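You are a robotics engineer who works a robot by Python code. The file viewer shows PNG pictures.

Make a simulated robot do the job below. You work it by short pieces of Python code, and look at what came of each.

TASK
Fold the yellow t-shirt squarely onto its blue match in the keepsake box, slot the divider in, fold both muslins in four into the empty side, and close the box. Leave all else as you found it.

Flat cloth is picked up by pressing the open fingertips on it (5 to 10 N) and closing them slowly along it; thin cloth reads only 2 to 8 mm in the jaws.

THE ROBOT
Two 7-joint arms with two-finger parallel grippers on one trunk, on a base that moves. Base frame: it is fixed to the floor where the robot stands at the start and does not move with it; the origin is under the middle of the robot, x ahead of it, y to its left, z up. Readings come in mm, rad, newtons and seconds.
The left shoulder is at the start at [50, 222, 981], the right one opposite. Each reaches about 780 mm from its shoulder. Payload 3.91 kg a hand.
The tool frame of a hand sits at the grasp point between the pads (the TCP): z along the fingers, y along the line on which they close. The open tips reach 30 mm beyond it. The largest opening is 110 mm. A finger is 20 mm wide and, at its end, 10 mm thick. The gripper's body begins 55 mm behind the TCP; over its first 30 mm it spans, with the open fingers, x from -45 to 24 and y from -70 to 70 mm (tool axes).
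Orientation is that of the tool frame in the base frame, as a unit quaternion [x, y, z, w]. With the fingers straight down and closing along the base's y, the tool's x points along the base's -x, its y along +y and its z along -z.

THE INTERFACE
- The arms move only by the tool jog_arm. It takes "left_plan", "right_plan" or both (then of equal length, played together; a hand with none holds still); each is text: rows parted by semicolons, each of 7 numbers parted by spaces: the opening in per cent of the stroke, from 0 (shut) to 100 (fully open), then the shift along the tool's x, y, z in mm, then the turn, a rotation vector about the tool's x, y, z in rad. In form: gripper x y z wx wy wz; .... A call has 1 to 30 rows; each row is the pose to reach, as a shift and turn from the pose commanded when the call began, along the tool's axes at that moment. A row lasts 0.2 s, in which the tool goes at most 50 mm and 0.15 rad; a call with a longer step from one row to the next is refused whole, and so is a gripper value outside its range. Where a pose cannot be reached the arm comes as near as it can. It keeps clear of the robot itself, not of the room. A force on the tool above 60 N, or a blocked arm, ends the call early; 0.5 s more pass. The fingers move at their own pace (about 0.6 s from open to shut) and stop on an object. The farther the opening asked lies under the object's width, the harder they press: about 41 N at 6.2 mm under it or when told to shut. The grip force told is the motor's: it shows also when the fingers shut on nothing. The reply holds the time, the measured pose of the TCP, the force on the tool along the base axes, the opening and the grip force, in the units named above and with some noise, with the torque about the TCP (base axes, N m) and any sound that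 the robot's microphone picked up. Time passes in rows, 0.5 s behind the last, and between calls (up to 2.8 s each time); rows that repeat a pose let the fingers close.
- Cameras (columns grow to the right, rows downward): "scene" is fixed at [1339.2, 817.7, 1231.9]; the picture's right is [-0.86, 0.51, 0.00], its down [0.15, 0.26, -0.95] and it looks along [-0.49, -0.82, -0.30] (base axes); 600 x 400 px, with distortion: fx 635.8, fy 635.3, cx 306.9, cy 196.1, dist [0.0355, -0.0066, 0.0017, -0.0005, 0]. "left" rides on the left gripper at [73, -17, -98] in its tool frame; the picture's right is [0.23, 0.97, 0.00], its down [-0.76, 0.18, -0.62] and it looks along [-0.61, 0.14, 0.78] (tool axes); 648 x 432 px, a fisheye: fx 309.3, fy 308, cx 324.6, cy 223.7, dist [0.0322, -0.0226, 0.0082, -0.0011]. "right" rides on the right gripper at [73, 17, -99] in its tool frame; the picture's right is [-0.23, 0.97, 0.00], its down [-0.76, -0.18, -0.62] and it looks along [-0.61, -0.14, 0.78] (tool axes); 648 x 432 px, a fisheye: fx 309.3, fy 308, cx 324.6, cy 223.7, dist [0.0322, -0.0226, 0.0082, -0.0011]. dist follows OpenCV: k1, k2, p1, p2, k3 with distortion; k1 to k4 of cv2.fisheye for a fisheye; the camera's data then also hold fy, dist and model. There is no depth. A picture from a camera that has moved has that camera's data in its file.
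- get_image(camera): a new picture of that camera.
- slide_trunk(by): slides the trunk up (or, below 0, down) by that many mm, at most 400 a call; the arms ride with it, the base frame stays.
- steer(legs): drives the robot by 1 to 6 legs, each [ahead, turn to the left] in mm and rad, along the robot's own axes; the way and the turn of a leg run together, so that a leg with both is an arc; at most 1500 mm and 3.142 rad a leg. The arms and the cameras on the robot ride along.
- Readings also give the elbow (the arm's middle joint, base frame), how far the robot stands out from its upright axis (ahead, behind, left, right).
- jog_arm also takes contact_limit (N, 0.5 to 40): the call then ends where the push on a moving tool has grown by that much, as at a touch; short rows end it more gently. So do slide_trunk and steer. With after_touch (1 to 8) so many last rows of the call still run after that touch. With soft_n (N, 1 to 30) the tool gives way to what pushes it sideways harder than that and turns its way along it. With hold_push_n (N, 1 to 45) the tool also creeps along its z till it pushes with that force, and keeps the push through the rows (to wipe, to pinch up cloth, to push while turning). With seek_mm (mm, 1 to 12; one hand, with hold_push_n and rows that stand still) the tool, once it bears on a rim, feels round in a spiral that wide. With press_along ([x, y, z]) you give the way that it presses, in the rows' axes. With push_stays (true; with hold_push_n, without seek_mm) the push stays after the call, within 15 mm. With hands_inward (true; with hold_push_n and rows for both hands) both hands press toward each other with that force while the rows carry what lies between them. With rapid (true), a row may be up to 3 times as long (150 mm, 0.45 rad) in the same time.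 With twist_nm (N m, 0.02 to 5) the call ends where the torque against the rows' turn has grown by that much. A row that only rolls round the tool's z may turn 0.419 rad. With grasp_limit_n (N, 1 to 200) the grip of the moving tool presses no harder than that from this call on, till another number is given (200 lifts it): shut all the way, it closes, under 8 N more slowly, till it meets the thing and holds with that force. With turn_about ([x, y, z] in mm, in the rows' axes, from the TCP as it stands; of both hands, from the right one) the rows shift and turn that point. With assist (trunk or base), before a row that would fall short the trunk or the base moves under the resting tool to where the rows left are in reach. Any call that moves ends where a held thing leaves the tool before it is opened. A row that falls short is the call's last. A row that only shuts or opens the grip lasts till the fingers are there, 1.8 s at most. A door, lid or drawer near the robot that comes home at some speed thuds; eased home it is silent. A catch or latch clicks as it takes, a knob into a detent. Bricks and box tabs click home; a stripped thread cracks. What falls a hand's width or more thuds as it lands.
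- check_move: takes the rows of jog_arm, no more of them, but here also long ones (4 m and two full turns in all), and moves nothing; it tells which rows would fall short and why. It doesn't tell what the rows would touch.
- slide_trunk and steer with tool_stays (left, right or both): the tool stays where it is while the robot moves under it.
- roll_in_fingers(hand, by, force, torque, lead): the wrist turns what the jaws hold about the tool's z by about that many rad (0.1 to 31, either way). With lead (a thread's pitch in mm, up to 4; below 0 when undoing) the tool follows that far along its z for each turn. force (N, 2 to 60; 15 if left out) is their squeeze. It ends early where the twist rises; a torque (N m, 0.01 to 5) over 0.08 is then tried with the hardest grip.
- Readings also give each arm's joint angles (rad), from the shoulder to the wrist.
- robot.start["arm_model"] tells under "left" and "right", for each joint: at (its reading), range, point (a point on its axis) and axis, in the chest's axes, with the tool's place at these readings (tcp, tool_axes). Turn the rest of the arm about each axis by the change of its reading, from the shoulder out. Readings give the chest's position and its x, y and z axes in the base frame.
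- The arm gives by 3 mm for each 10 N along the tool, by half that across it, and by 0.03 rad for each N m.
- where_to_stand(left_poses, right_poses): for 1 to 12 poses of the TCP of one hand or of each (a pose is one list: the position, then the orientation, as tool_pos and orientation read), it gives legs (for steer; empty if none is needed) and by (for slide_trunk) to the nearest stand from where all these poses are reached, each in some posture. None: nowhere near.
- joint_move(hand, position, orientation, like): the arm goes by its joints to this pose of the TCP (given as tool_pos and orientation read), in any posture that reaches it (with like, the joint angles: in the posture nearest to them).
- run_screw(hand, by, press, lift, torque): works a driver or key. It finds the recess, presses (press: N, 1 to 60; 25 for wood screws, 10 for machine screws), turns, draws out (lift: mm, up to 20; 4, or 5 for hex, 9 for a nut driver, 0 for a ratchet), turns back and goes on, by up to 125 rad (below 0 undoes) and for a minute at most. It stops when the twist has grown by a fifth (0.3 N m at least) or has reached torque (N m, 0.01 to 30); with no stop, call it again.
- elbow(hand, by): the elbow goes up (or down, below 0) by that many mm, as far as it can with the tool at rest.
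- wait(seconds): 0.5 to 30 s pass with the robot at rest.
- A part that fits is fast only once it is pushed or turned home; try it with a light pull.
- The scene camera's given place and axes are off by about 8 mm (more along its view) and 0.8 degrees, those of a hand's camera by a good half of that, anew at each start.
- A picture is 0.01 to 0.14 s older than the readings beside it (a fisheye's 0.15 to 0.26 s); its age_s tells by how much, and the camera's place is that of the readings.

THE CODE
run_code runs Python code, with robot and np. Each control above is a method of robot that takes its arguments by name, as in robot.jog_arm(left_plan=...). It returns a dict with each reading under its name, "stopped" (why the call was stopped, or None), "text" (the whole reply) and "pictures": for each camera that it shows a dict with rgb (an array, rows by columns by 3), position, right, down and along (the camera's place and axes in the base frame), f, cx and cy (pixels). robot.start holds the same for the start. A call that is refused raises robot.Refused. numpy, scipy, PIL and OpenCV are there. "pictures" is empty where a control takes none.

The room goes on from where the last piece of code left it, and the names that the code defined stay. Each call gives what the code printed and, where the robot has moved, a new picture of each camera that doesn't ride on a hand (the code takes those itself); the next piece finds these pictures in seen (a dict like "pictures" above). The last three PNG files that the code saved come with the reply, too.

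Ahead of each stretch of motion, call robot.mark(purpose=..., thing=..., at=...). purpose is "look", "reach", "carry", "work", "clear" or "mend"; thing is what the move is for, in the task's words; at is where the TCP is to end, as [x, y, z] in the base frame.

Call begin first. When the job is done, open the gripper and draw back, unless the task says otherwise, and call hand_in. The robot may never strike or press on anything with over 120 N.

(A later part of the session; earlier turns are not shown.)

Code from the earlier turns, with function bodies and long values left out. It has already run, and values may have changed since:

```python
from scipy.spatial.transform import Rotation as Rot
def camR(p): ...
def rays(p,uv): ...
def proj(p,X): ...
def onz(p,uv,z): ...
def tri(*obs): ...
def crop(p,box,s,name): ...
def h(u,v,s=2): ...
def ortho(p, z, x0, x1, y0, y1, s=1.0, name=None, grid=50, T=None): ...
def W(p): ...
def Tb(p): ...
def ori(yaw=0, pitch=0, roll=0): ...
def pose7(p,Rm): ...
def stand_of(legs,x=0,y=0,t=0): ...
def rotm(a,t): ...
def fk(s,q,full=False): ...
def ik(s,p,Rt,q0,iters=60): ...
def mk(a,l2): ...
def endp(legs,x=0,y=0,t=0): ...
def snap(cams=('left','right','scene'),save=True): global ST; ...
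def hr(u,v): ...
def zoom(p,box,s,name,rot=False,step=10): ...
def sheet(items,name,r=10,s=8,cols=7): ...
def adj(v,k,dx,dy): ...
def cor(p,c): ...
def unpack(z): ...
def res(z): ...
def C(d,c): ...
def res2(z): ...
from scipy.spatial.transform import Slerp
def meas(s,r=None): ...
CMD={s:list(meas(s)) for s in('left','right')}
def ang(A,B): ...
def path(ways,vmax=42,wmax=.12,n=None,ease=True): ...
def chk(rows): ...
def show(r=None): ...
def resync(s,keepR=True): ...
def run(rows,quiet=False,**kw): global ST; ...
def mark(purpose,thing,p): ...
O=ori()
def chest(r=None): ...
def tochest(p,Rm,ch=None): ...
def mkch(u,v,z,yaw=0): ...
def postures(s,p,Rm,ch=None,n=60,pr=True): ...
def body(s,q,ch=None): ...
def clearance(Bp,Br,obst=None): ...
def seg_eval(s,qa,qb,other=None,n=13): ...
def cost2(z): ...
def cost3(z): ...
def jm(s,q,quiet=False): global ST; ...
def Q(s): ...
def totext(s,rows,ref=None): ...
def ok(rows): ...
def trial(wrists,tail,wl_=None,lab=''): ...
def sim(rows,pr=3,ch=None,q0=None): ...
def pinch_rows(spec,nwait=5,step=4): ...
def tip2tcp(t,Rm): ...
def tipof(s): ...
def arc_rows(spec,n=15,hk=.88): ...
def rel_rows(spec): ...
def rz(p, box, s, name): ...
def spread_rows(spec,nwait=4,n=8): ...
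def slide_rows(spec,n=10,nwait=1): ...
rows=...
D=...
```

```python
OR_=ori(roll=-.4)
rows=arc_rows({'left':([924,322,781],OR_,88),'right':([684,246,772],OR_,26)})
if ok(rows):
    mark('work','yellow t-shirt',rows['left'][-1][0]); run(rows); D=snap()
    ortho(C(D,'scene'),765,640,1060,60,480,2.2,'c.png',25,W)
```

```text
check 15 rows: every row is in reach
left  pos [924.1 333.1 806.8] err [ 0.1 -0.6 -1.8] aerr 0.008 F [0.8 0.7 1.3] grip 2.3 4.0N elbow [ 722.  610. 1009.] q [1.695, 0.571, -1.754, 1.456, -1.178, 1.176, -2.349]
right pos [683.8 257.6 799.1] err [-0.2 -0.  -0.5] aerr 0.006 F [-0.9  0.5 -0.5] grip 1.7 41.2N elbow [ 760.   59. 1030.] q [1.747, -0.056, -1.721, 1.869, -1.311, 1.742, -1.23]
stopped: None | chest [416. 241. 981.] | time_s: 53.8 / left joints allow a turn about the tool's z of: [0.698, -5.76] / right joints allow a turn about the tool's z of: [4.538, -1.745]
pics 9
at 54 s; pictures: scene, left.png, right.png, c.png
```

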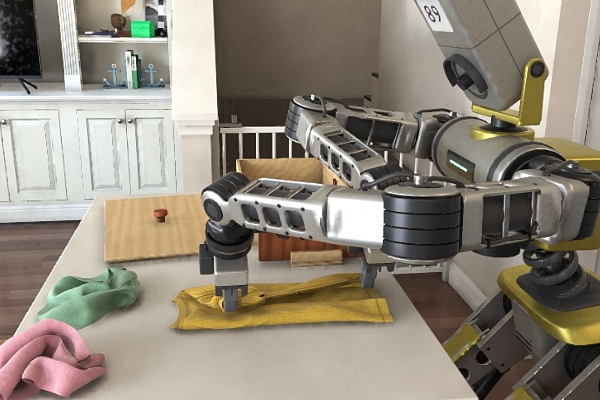

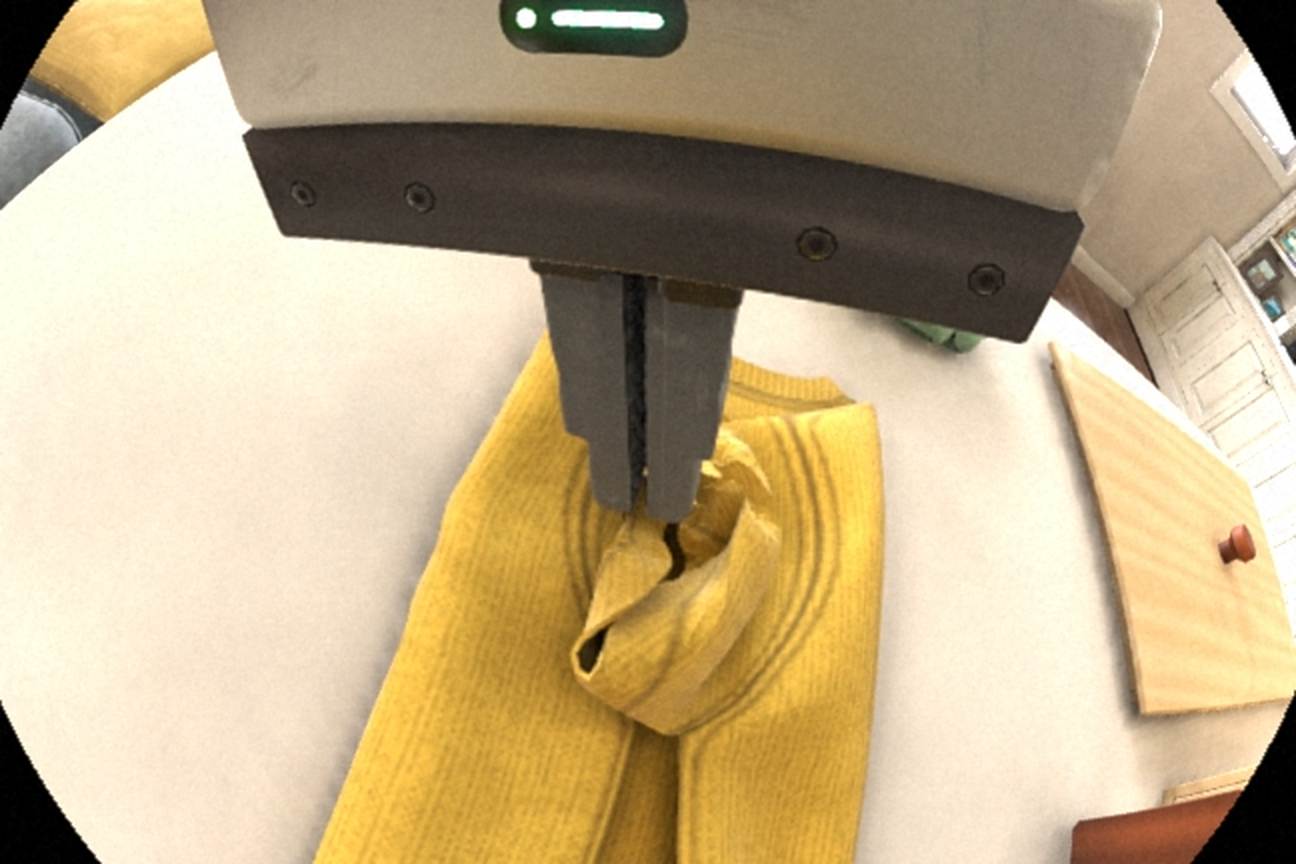

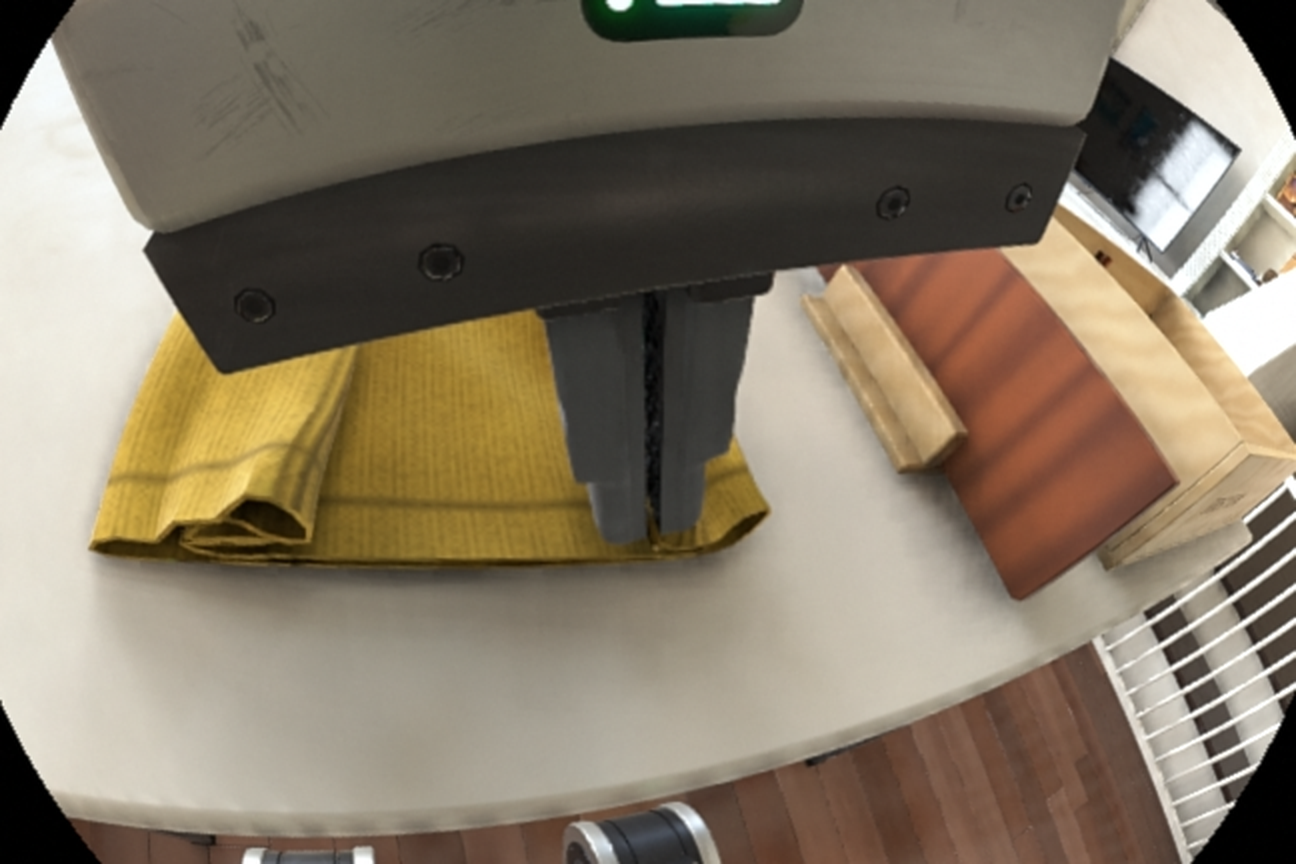

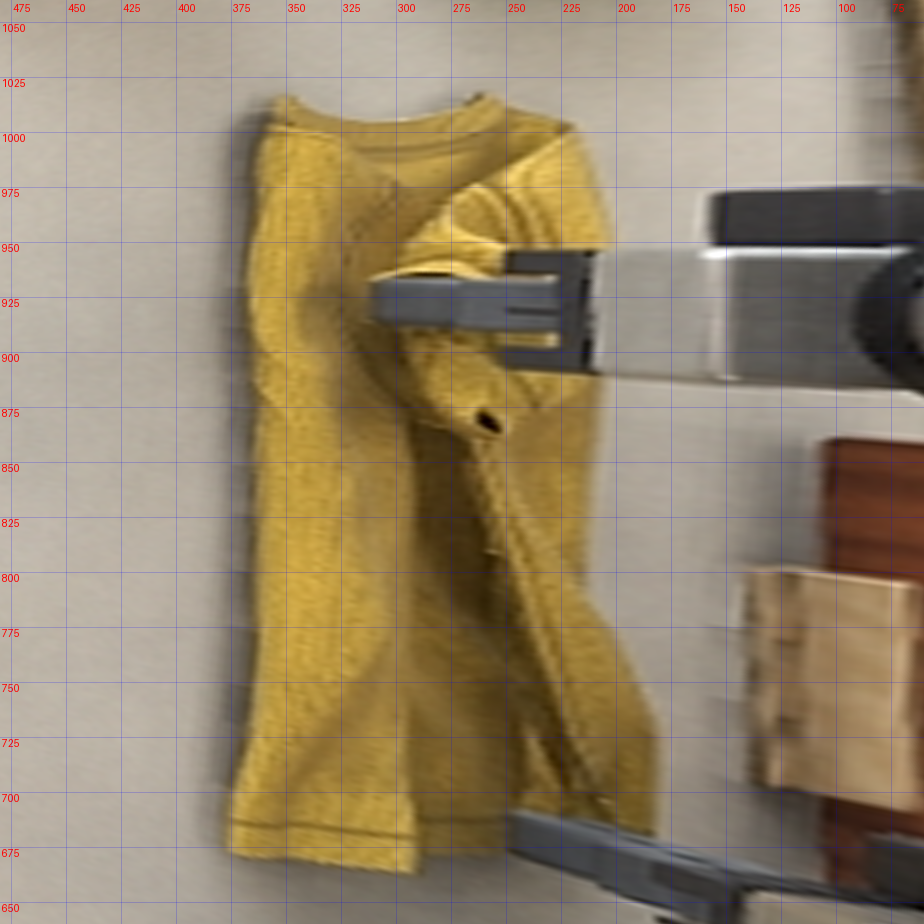

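```python
rz(D['right'],(540,400,820,600),8,'a.png')
ortho(C(D,'right'),764,640,850,100,420,3,'b.png',25,W)
zoom(D['scene'],(150,250,420,360),5,'c.png')
```

```text
at 54 s; pictures: a.png, b.png, c.png
```

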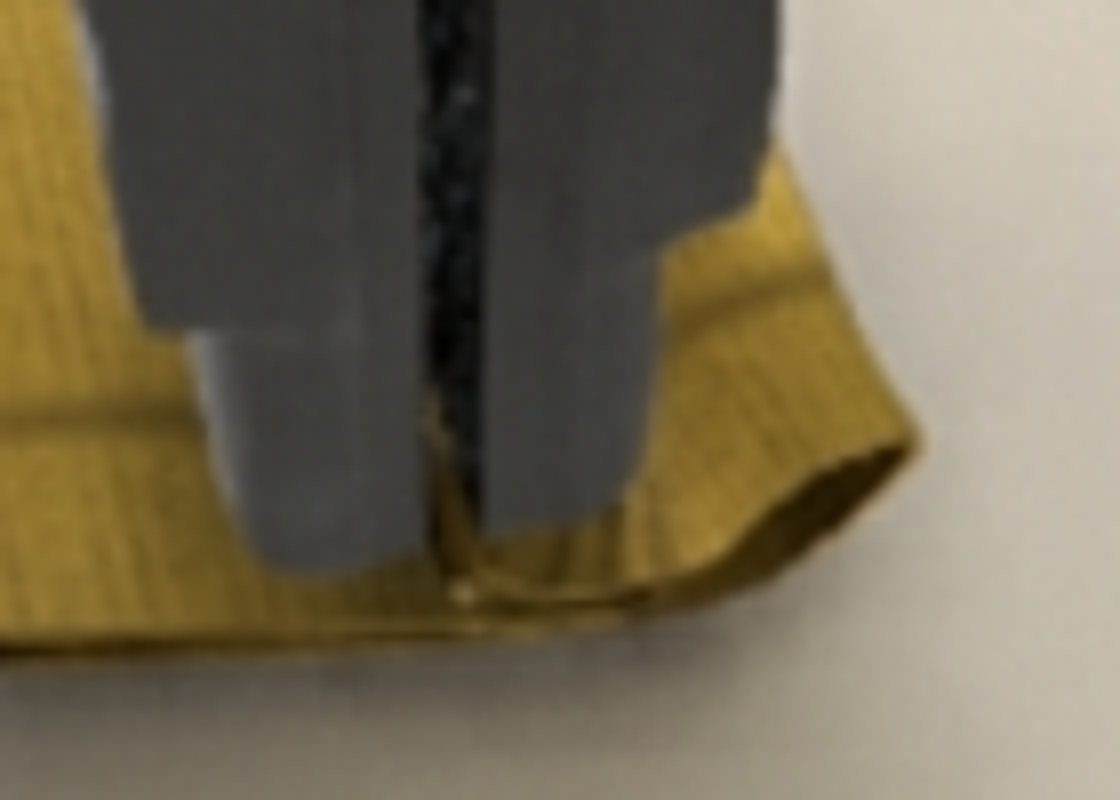

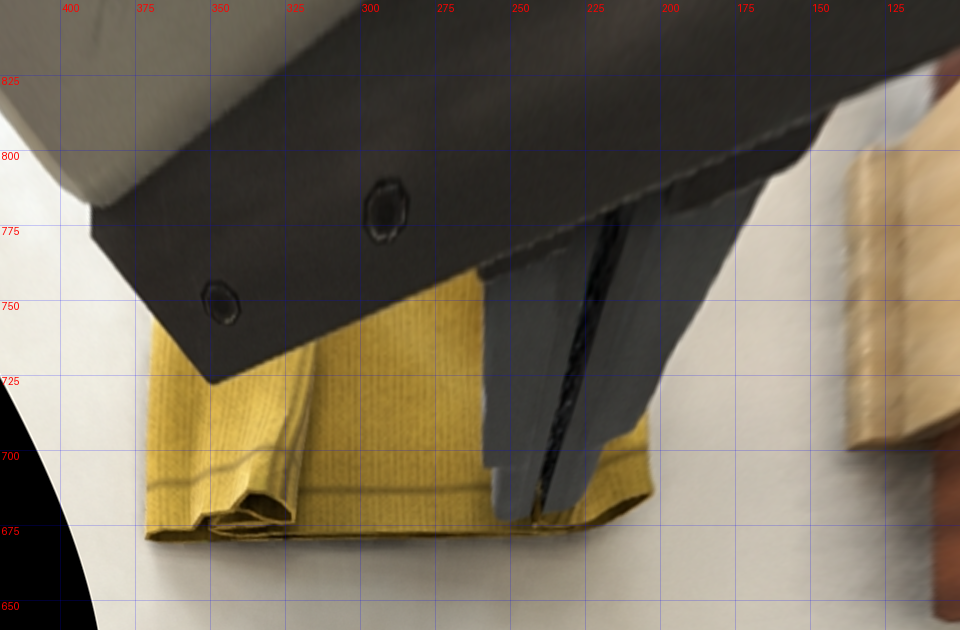

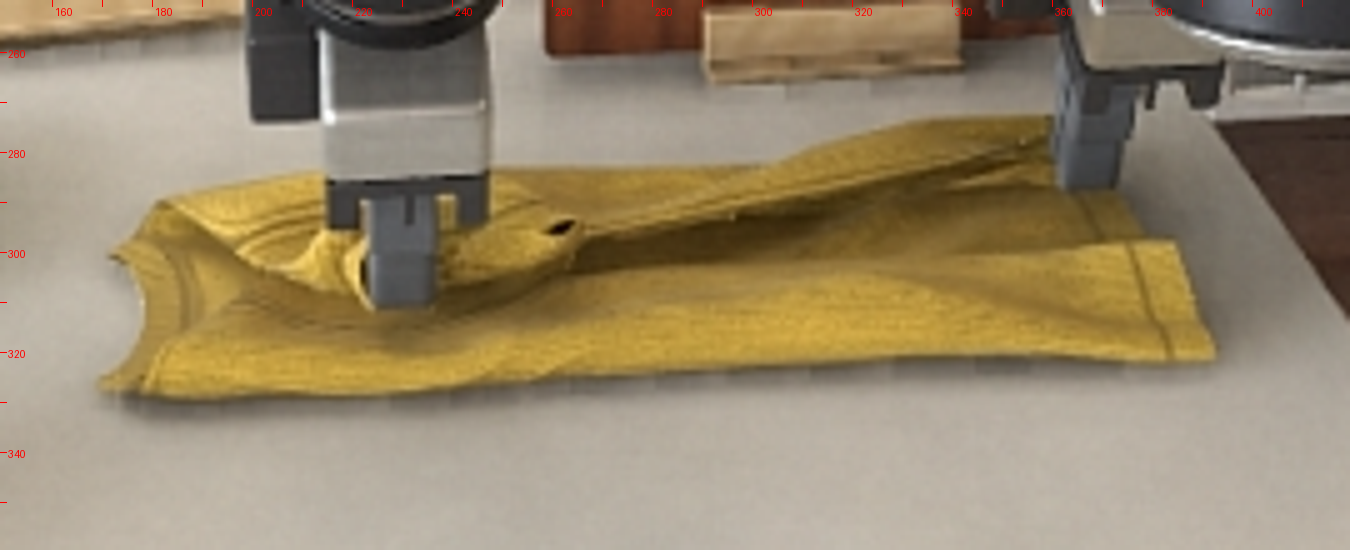

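```python
rows=arc_rows({'right':([684,284,773],OR_,8)},n=6)
if ok(rows):
    mark('work','yellow t-shirt',rows['right'][-1][0]); run(rows); D=snap(('right','scene'))
    ortho(C(D,'scene'),765,640,1060,60,480,2.2,'c.png',25,W)
    ortho(C(D,'right'),764,640,850,100,420,3,'b.png',25,W)
```

```text
check 6 rows: every row is in reach
left  pos [924.2 333.2 806.9] err [ 0.2 -0.5 -1.7] aerr 0.005 F [0.1 0.8 0.7] grip 2.3 4.5N elbow [ 722.  611. 1008.] q [1.693, 0.574, -1.749, 1.456, -1.173, 1.176, -2.353]
right pos [684.  296.2 799.7] err [-0.   0.5 -0.9] aerr 0.006 F [ 0.2 -0.   1.7] grip 1.7 40.9N elbow [ 750.   97. 1042.] q [1.803, -0.187, -1.751, 1.721, -1.253, 1.7, -1.272]
stopped: None | chest [416. 241. 980.] | time_s: 55.3 / right joints allow a turn about the tool's z of: [3.316, -1.745]
pics 10
at 55 s; pictures: scene, right.png, c.png, b.png
```

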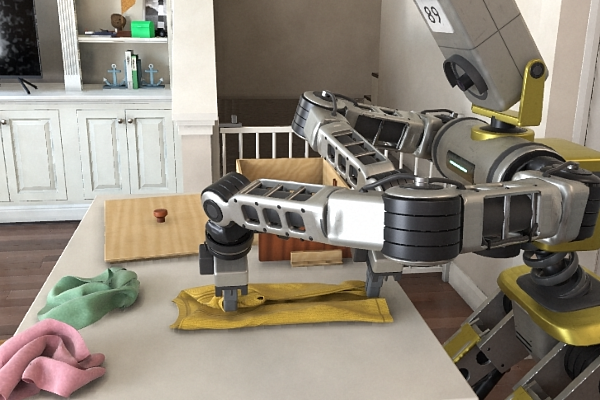

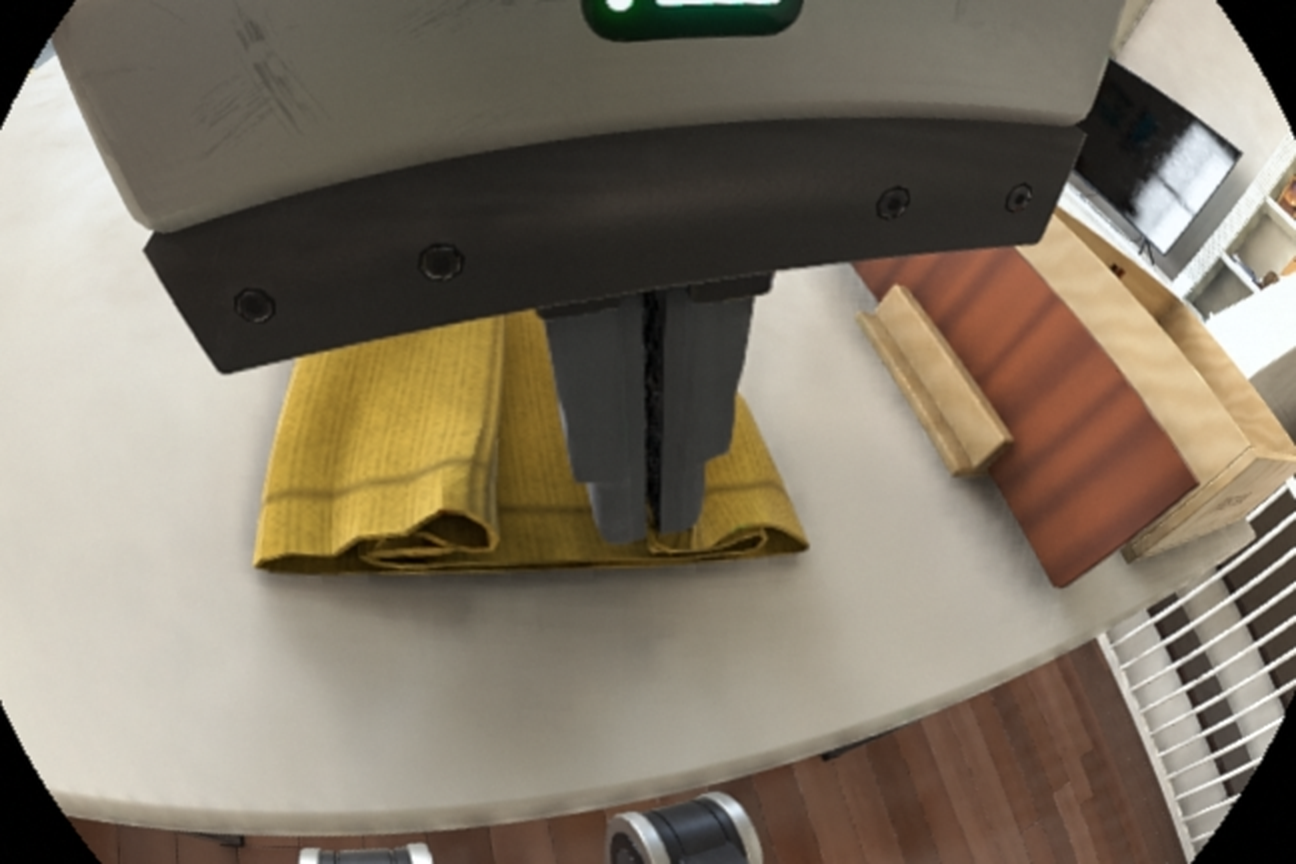

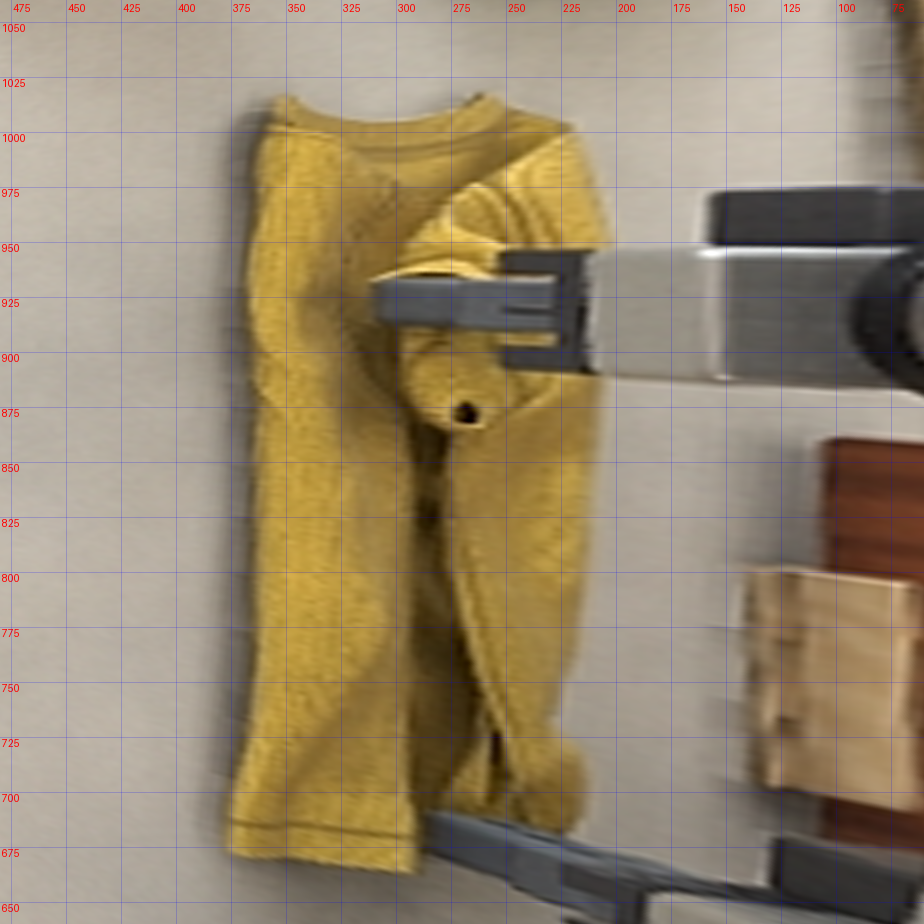

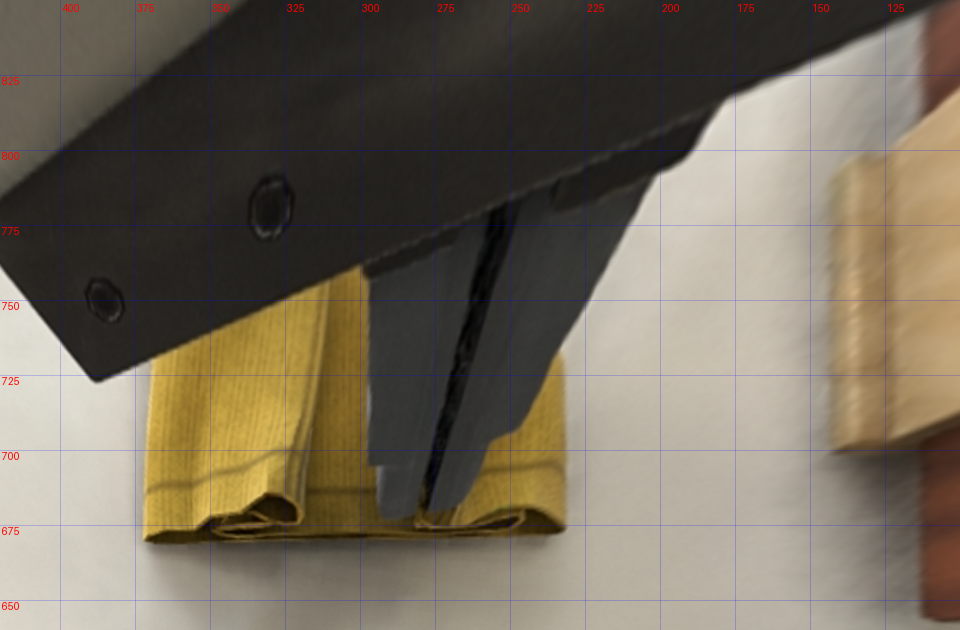

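```python
seqL=[([0,0,3],16),([0,2,5],16),([0,10,7],16),([0,20,10],16),([0,28,20],20),([0,34,40],28),([0,38,60],34)]
seqR=[([0,0,3],14),([0,0,5],14),([0,2,8],14),([0,4,16],14),([0,5,28],20),([0,5,44],28),([0,5,60],34)]
rows=rel_rows({'left':seqL,'right':seqR})
for s in rows:
    sl=Slerp([0,1],Rot.from_matrix([OR_,O]))
    rows[s]=[(p,sl(t).as_matrix(),g) for (p,_,g),t in zip(rows[s],[0,0,0,0.05,.35,.7,1])]
if ok(rows):
    mark('clear','yellow t-shirt',rows['left'][-1][0]); run(rows); D=snap()
    ortho(C(D,'scene'),765,640,1060,60,480,2.2,'c.png',25,W)
```

```text
check 7 rows: every row is in reach
left  pos [923.9 372.3 867.3] err [-0.1  0.6 -1.3] aerr 0.003 F [ 0.9 -0.4  0. ] grip 34.3 0.0N elbow [ 724.  581. 1068.] q [1.911, 0.457, -1.847, 1.391, -1.248, 1.51, -2.267]
right pos [683.9 300.8 860.3] err [-0.1  0.2 -0.3] aerr 0.003 F [ 0.6  0.  -0.7] grip 34.3 0.0N elbow [ 757.   21. 1059.] q [1.833, 0.07, -1.536, 1.955, -1.312, 1.52, -1.25]
stopped: None | chest [416. 241. 981.] | time_s: 57.2 / left joints allow a turn about the tool's z of: [0.698, -5.585] / right joints allow a turn about the tool's z of: [5.061, -1.745]
pics 11
at 57 s; pictures: scene, left.png, right.png, c.png
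```

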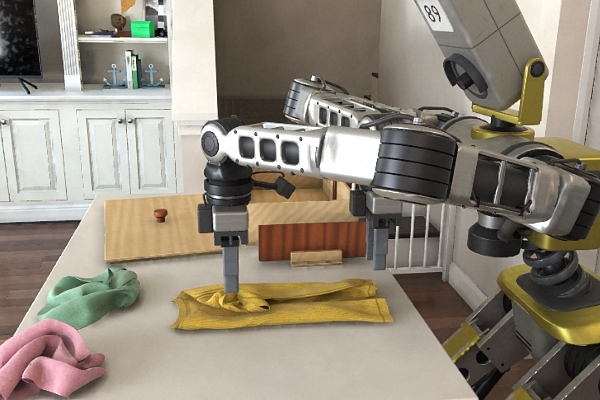

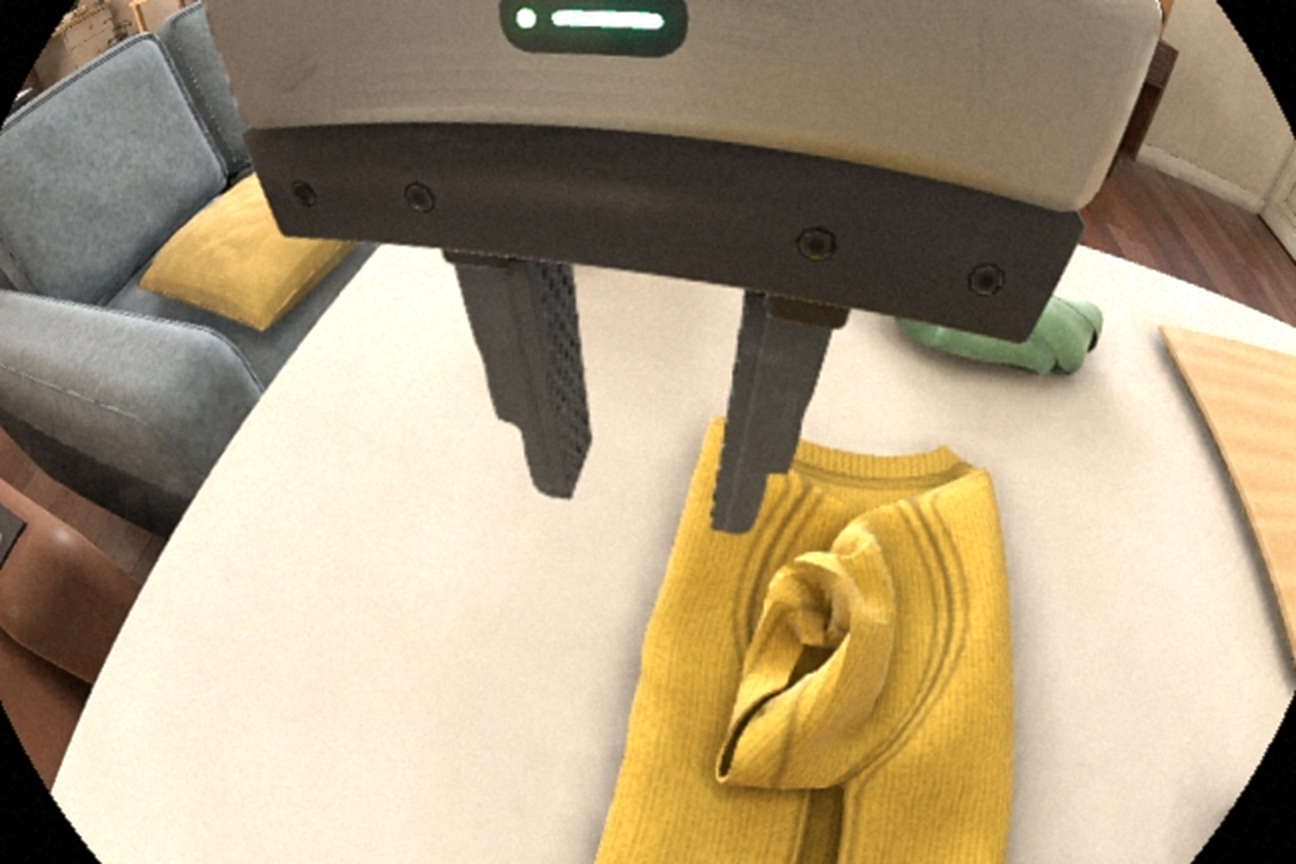

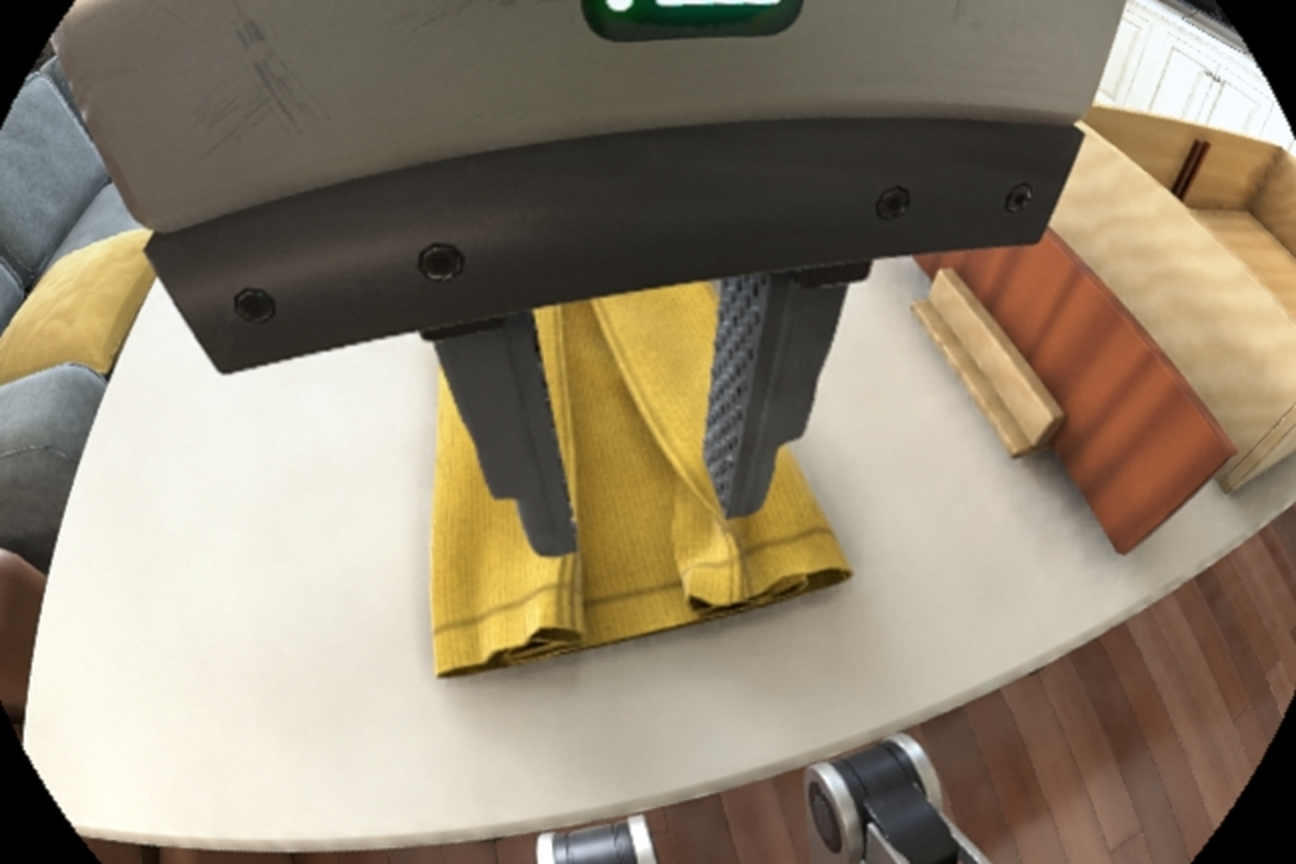

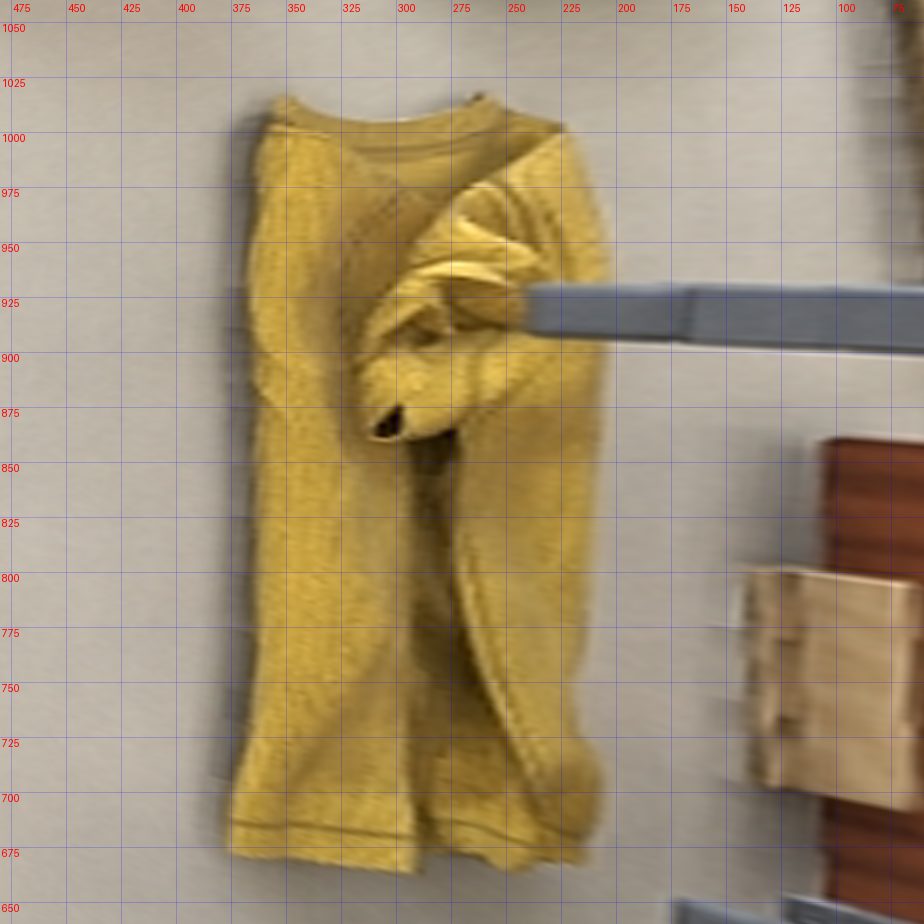

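```python
ortho(C(D,'left'),772,830,1040,180,400,4,'a.png',25,W)
ortho(C(D,'right'),767,640,850,180,420,4,'b.png',25,W)
zoom(D['scene'],(150,260,300,350),8,'c.png')
def tr(*o):
    X,e=tri(*o); return Tb(X).round(1),e
```

```text
at 57 s; pictures: a.png, b.png, c.png
```

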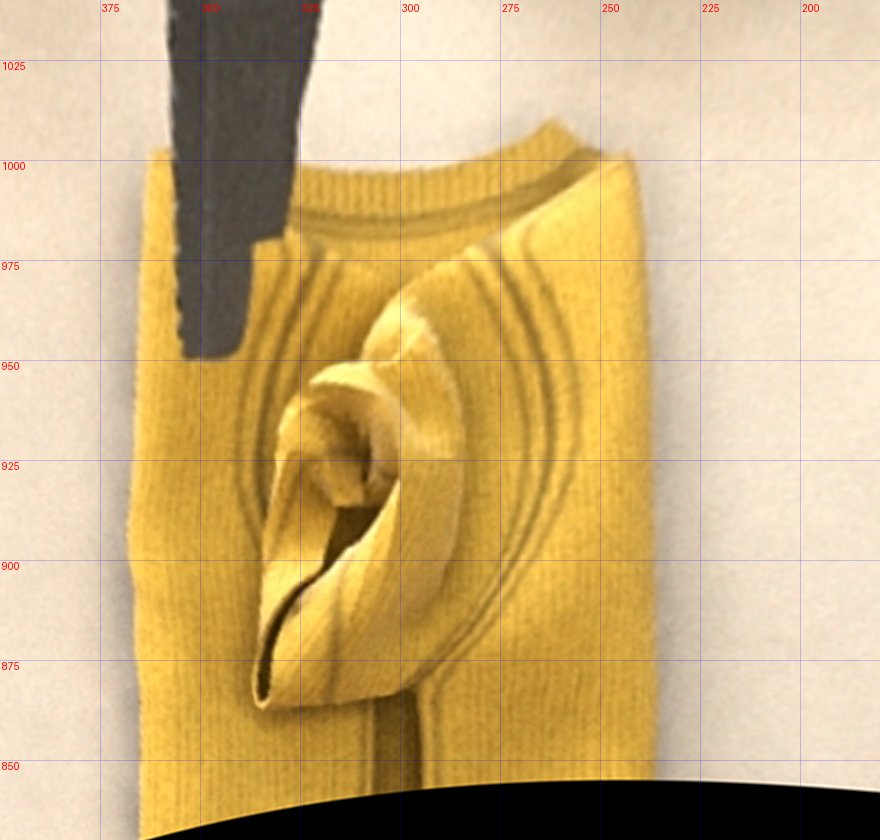

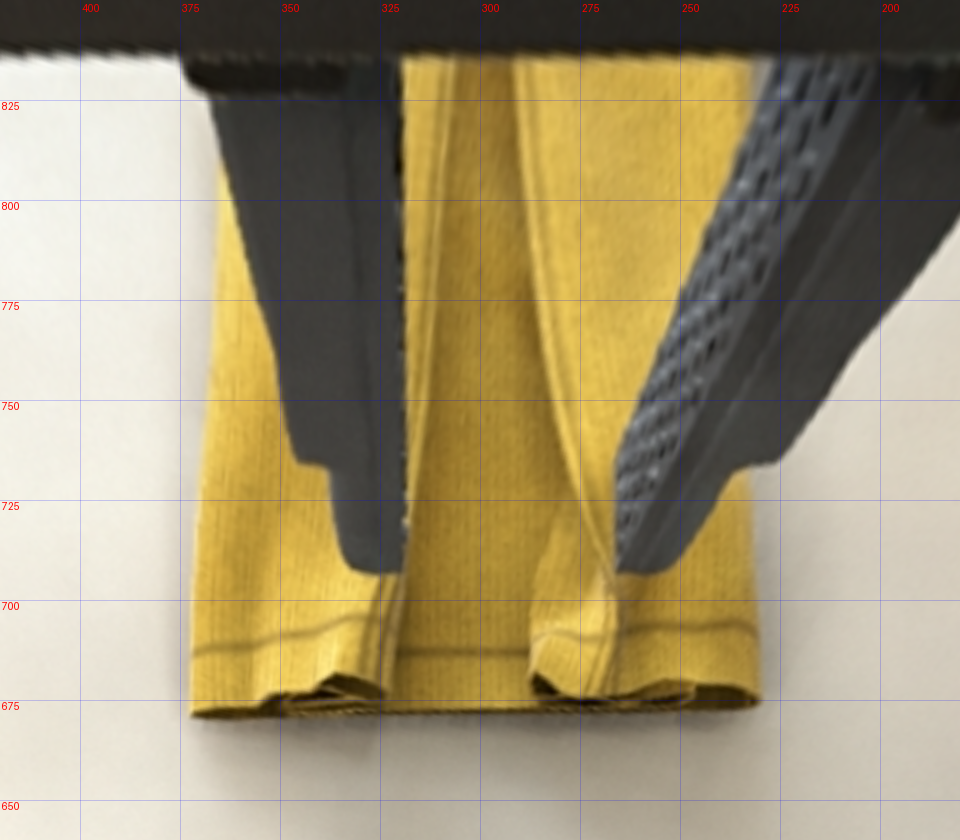

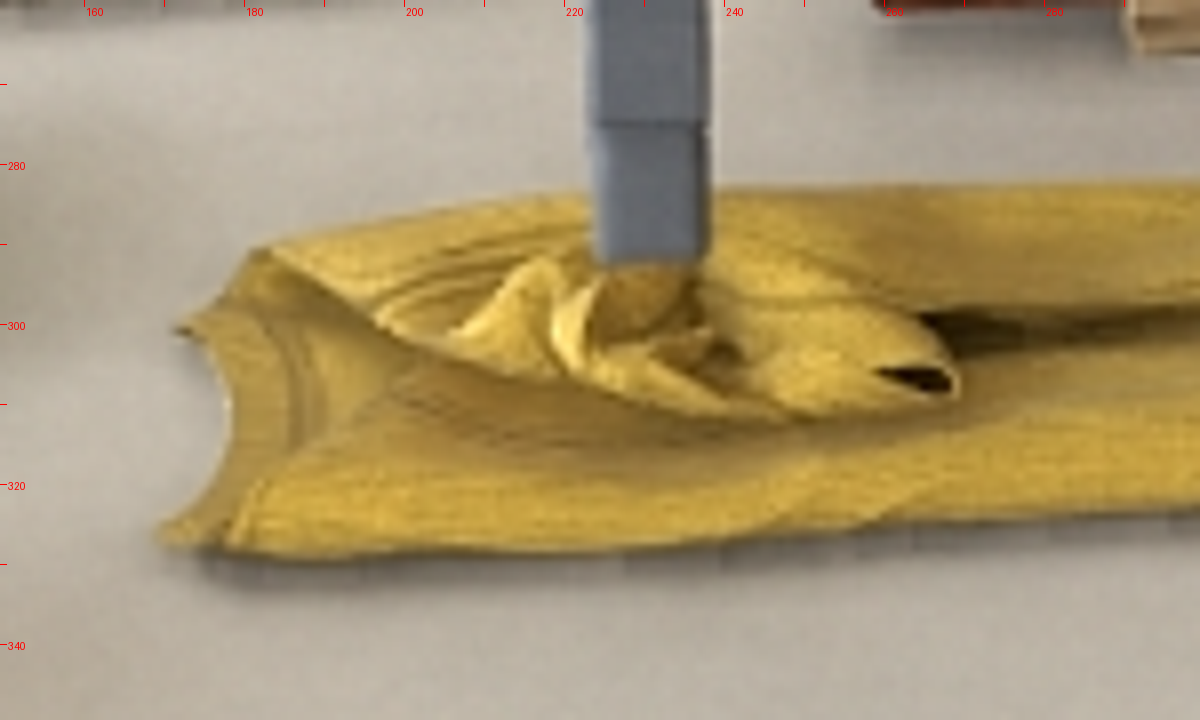

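```python
Os=ori(roll=.13)
rows=path({'left':[([922,300,862],Os,0),([922,254,835],Os,0),(tip2tcp([922,257,774],Os),Os,0)]},vmax=40)
if ok(rows):
    mark('work','yellow t-shirt',rows['left'][-1][0]); run(rows)
    run(spread_rows({'left':(Os[:,1],84)},nwait=5,n=10),hold_push_n=6); D=snap(('left','scene'))
    zoom(D['scene'],(150,260,300,350),8,'c.png')
```

```text
check 6 rows: every row is in reach
left  pos [922.  253.  801.6] err [-0.  -0.1 -2.1] aerr 0.004 F [ 0.8 -0.6 -0.2] grip 0.0 29.6N elbow [ 756.  459. 1040.] q [1.792, 0.037, -1.913, 1.133, -1.29, 1.487, -2.117]
right pos [683.7 300.7 860.1] err [-0.3 -0.  -0.5] aerr 0.003 F [ 0.5  0.3 -0.8] grip 34.3 0.0N elbow [ 756.   22. 1059.] q [1.834, 0.068, -1.536, 1.951, -1.307, 1.524, -1.25]
stopped: None | chest [416. 241. 981.] | time_s: 58.8 / left joints allow a turn about the tool's z of: [0.873, -5.236]
left  pos [922.  294.3 802.6] err [ 0.  -0.5 -6.6] aerr 0.012 F [-0.6 -1.7  3.3] grip 84.5 1.0N elbow [ 753.  499. 1044.] q [1.812, 0.175, -1.918, 1.26, -1.312, 1.463, -2.131]
right pos [683.2 300.7 860.1] err [-0.8 -0.  -0.5] aerr 0.002 F [ 0.8  0.3 -0.4] grip 34.3 0.1N elbow [ 756.   22. 1059.] q [1.834, 0.068, -1.536, 1.953, -1.307, 1.524, -1.25]
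stopped: None | chest [416. 241. 980.] | time_s: 62.2 / left joints allow a turn about the tool's z of: [0.873, -5.411]
pics 12
at 62 s; pictures: scene, left.png, c.png
```

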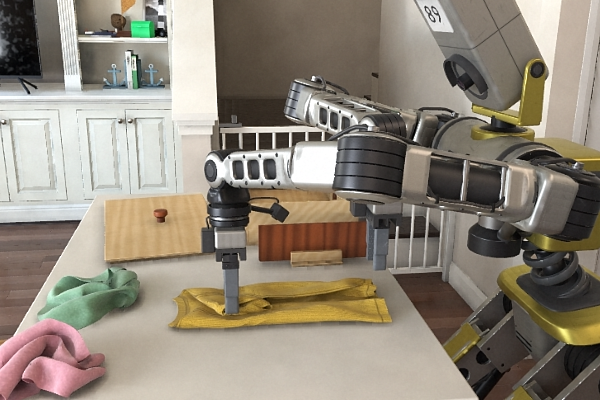

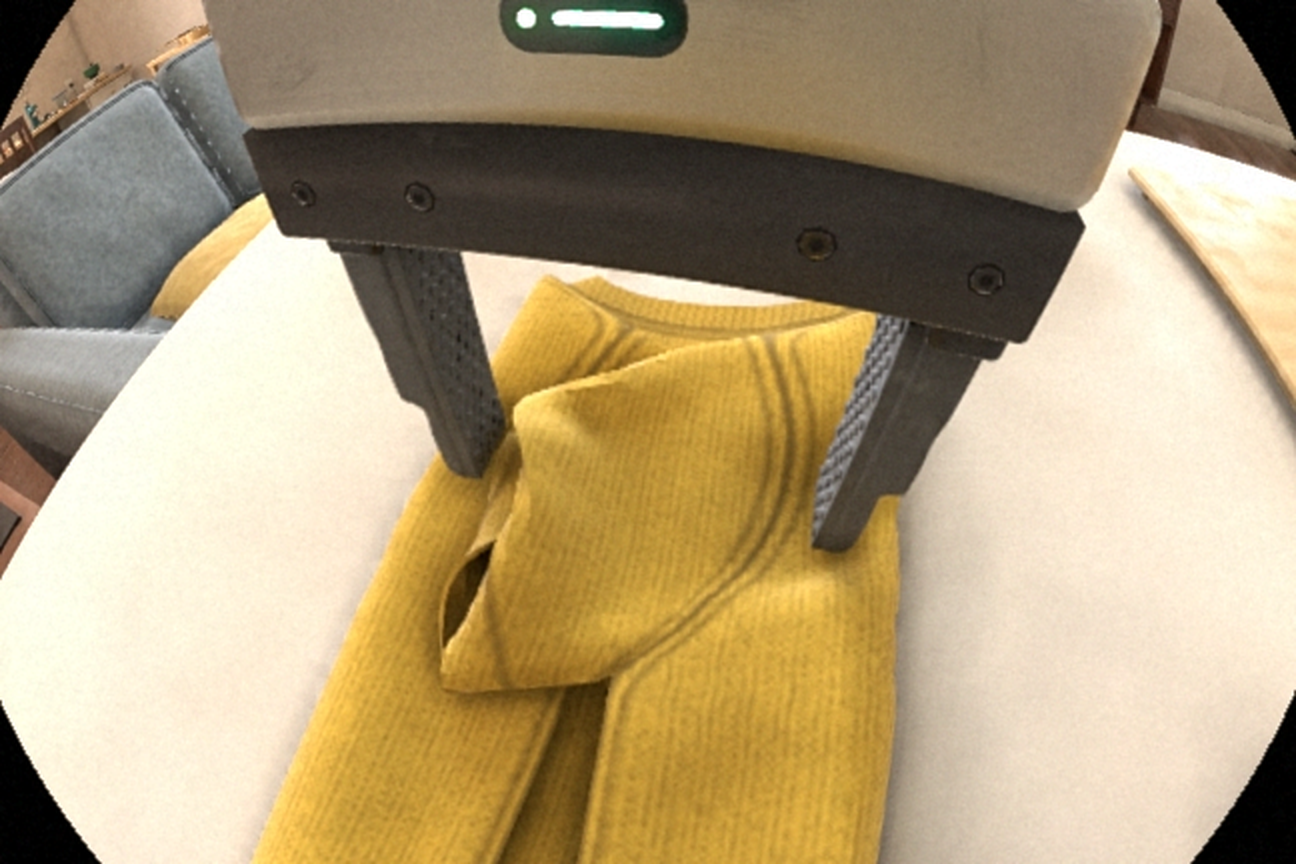

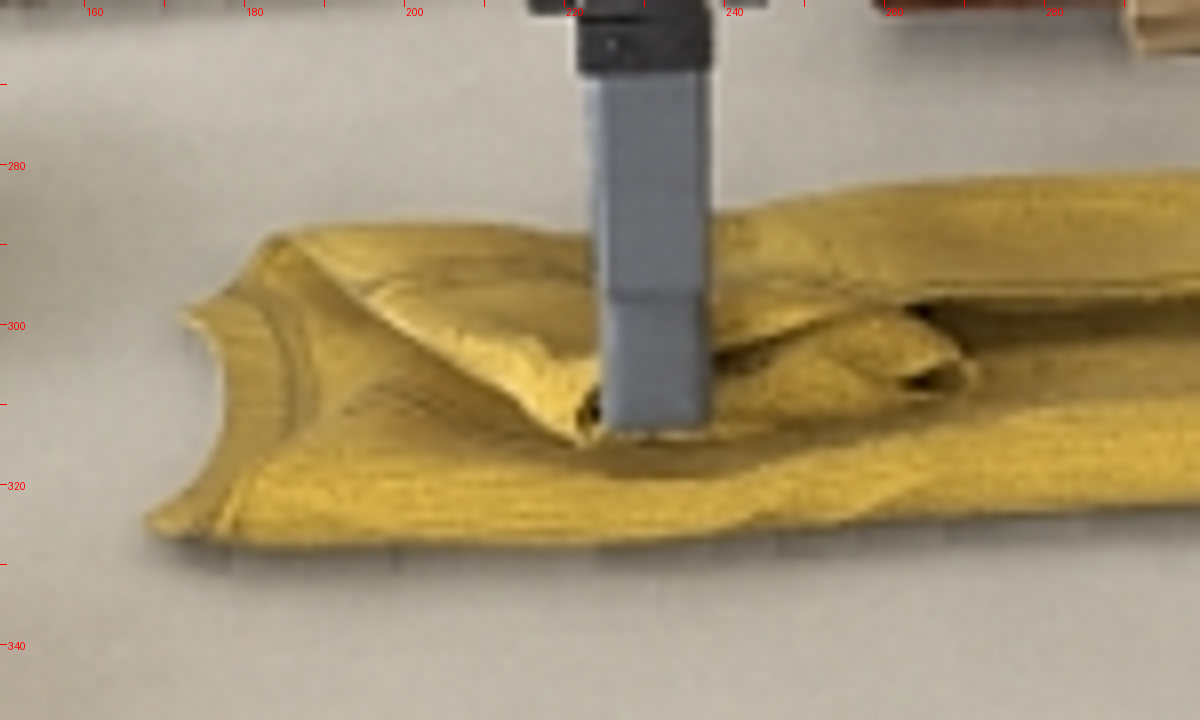

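```python
LN=.47
OLi=ori(yaw=np.pi/2,roll=-LN); ORi=ori(yaw=-np.pi/2,roll=LN); print(OLi,ORi)
def slerp(A,B,t): return Slerp([0,1],Rot.from_matrix([A,B]))(t).as_matrix()
tl=np.array([700,348,775.]); trr=np.array([701,255,775.])
pL=tip2tcp(tl,OLi); pR=tip2tcp(trr,ORi)
up=np.array([0,0,1.])
rows=path({'left':[(CMD['left'][0]+up*22,None,84),([860,380,850],slerp(Os,OLi,.4),70),(pL+[25,12,45],slerp(Os,OLi,.93),46),(pL,OLi,46)],
           'right':[([685,292,860],None,34),([692,240,855],slerp(O,ORi,.45),46),(pR+[0,-8,40],slerp(O,ORi,.95),46),(pR,ORi,46)]},wmax=.14)
chk(rows); qs=sim(rows,pr=5)
ext={'left':rows['left']+[(pL+[d,0,z],OLi,0) for d,z in[(60,90),(150,130),(240,90),(295,15)]],'right':rows['right']+[(pR+[d,0,z],ORi,0) for d,z in[(60,90),(150,130),(240,90),(295,15)]]}
chk(ext); q2=sim(ext,pr=0)
for s in q2: print(s,[ (round(clearance(*[x[:7] for x in body(s,q)[:2]]))) for q in q2[s]], q2[s][-1])
```

```text
[[-0.   -1.    0.  ]
 [-0.89  0.   -0.45]
 [ 0.45 -0.   -0.89]] [[-0.    1.    0.  ]
 [ 0.89  0.    0.45]
 [ 0.45  0.   -0.89]]
check 15 rows: every row is in reach
left 0 [922. 296. 824.] [ 1.85  0.17 -1.9   1.25 -1.29  1.51 -2.14] elbow [ 750.  499. 1055.] 0 0.0
left 5 [867. 378. 850.] [ 1.93  0.59 -1.89  1.61 -1.13  1.46 -1.64] elbow [ 706.  615. 1065.] 0 0.0
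left 10 [768. 377. 849.] [ 2.01  0.91 -1.92  2.1  -1.09  1.18 -0.9 ] elbow [ 642.  689. 1058.] 0 0.0
left 14 [700. 362. 802.] [ 1.99  1.05 -2.07  2.45 -1.39  0.88 -0.31] elbow [ 613.  715. 1038.] 0 0.0
right 0 [685. 292. 860.] [ 1.83  0.1  -1.54  1.98 -1.31  1.52 -1.26] elbow [ 756.   12. 1058.] 0 0.0
right 5 [691. 241. 856.] [ 1.78  0.42 -1.54  2.16 -1.29  1.36 -0.76] elbow [ 742.  -81. 1040.] 0 0.0
right 10 [700. 234. 849.] [ 1.75  0.58 -1.57  2.26 -1.37  1.16 -0.22] elbow [ 725. -125. 1027.] 0 0.0
right 14 [701. 241. 802.] [ 1.66  0.6  -1.69  2.32 -1.65  1.    0.18] elbow [ 725. -131. 1001.] 0 0.0
check 19 rows: every row is in reach
left [177, 193, 195, 197, 198, 199, 199, 200, 201, 202, 203, 203, 204, 171, 156, 212, 213, 197, 128] [ 1.72  0.44 -1.87  1.01 -0.9   1.23 -1.14]
right [111, 108, 107, 105, 104, 103, 101, 101, 100, 99, 99, 98, 97, 89, 83, 107, 109, 93, 70] [ 1.58  0.2  -1.56  0.89 -1.21  1.28 -0.92]
at 62 s; pictures: scene
```

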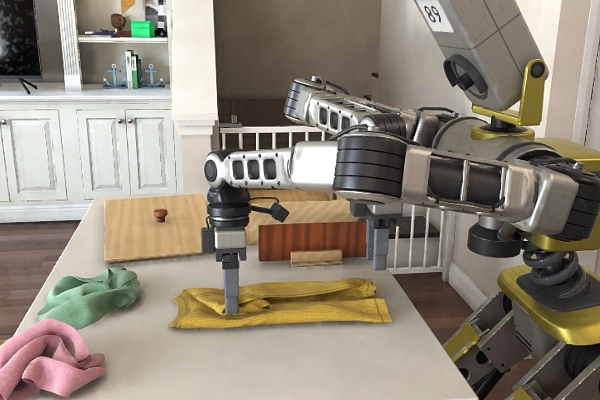

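```python
mark('reach','yellow t-shirt',pL); run(rows); D=snap()
ortho(C(D,'left'),767,630,830,200,420,4,'c.png',25,W)
```

```text
left  pos [699.9 360.8 800. ] err [-0.1 -0.8 -1.7] aerr 0.005 F [1.1 1.7 1.2] grip 46.5 0.0N elbow [ 614.  715. 1034.] q [1.967, 1.056, -2.051, 2.447, -1.405, 0.885, -0.302]
right pos [700.  242.1 801.1] err [-1.   0.7 -0.6] aerr 0.006 F [ 0.5 -0.5  0.8] grip 46.2 0.0N elbow [ 726. -131. 1000.] q [1.656, 0.602, -1.695, 2.325, -1.653, 1.0, 0.19]
stopped: None | chest [416. 241. 980.] | time_s: 65.7 / left joints allow a turn about the tool's z of: [2.618, -3.491] / right joints allow a turn about the tool's z of: [2.793, -3.142]
pics 13
at 66 s; pictures: scene, left.png, right.png, c.png
```

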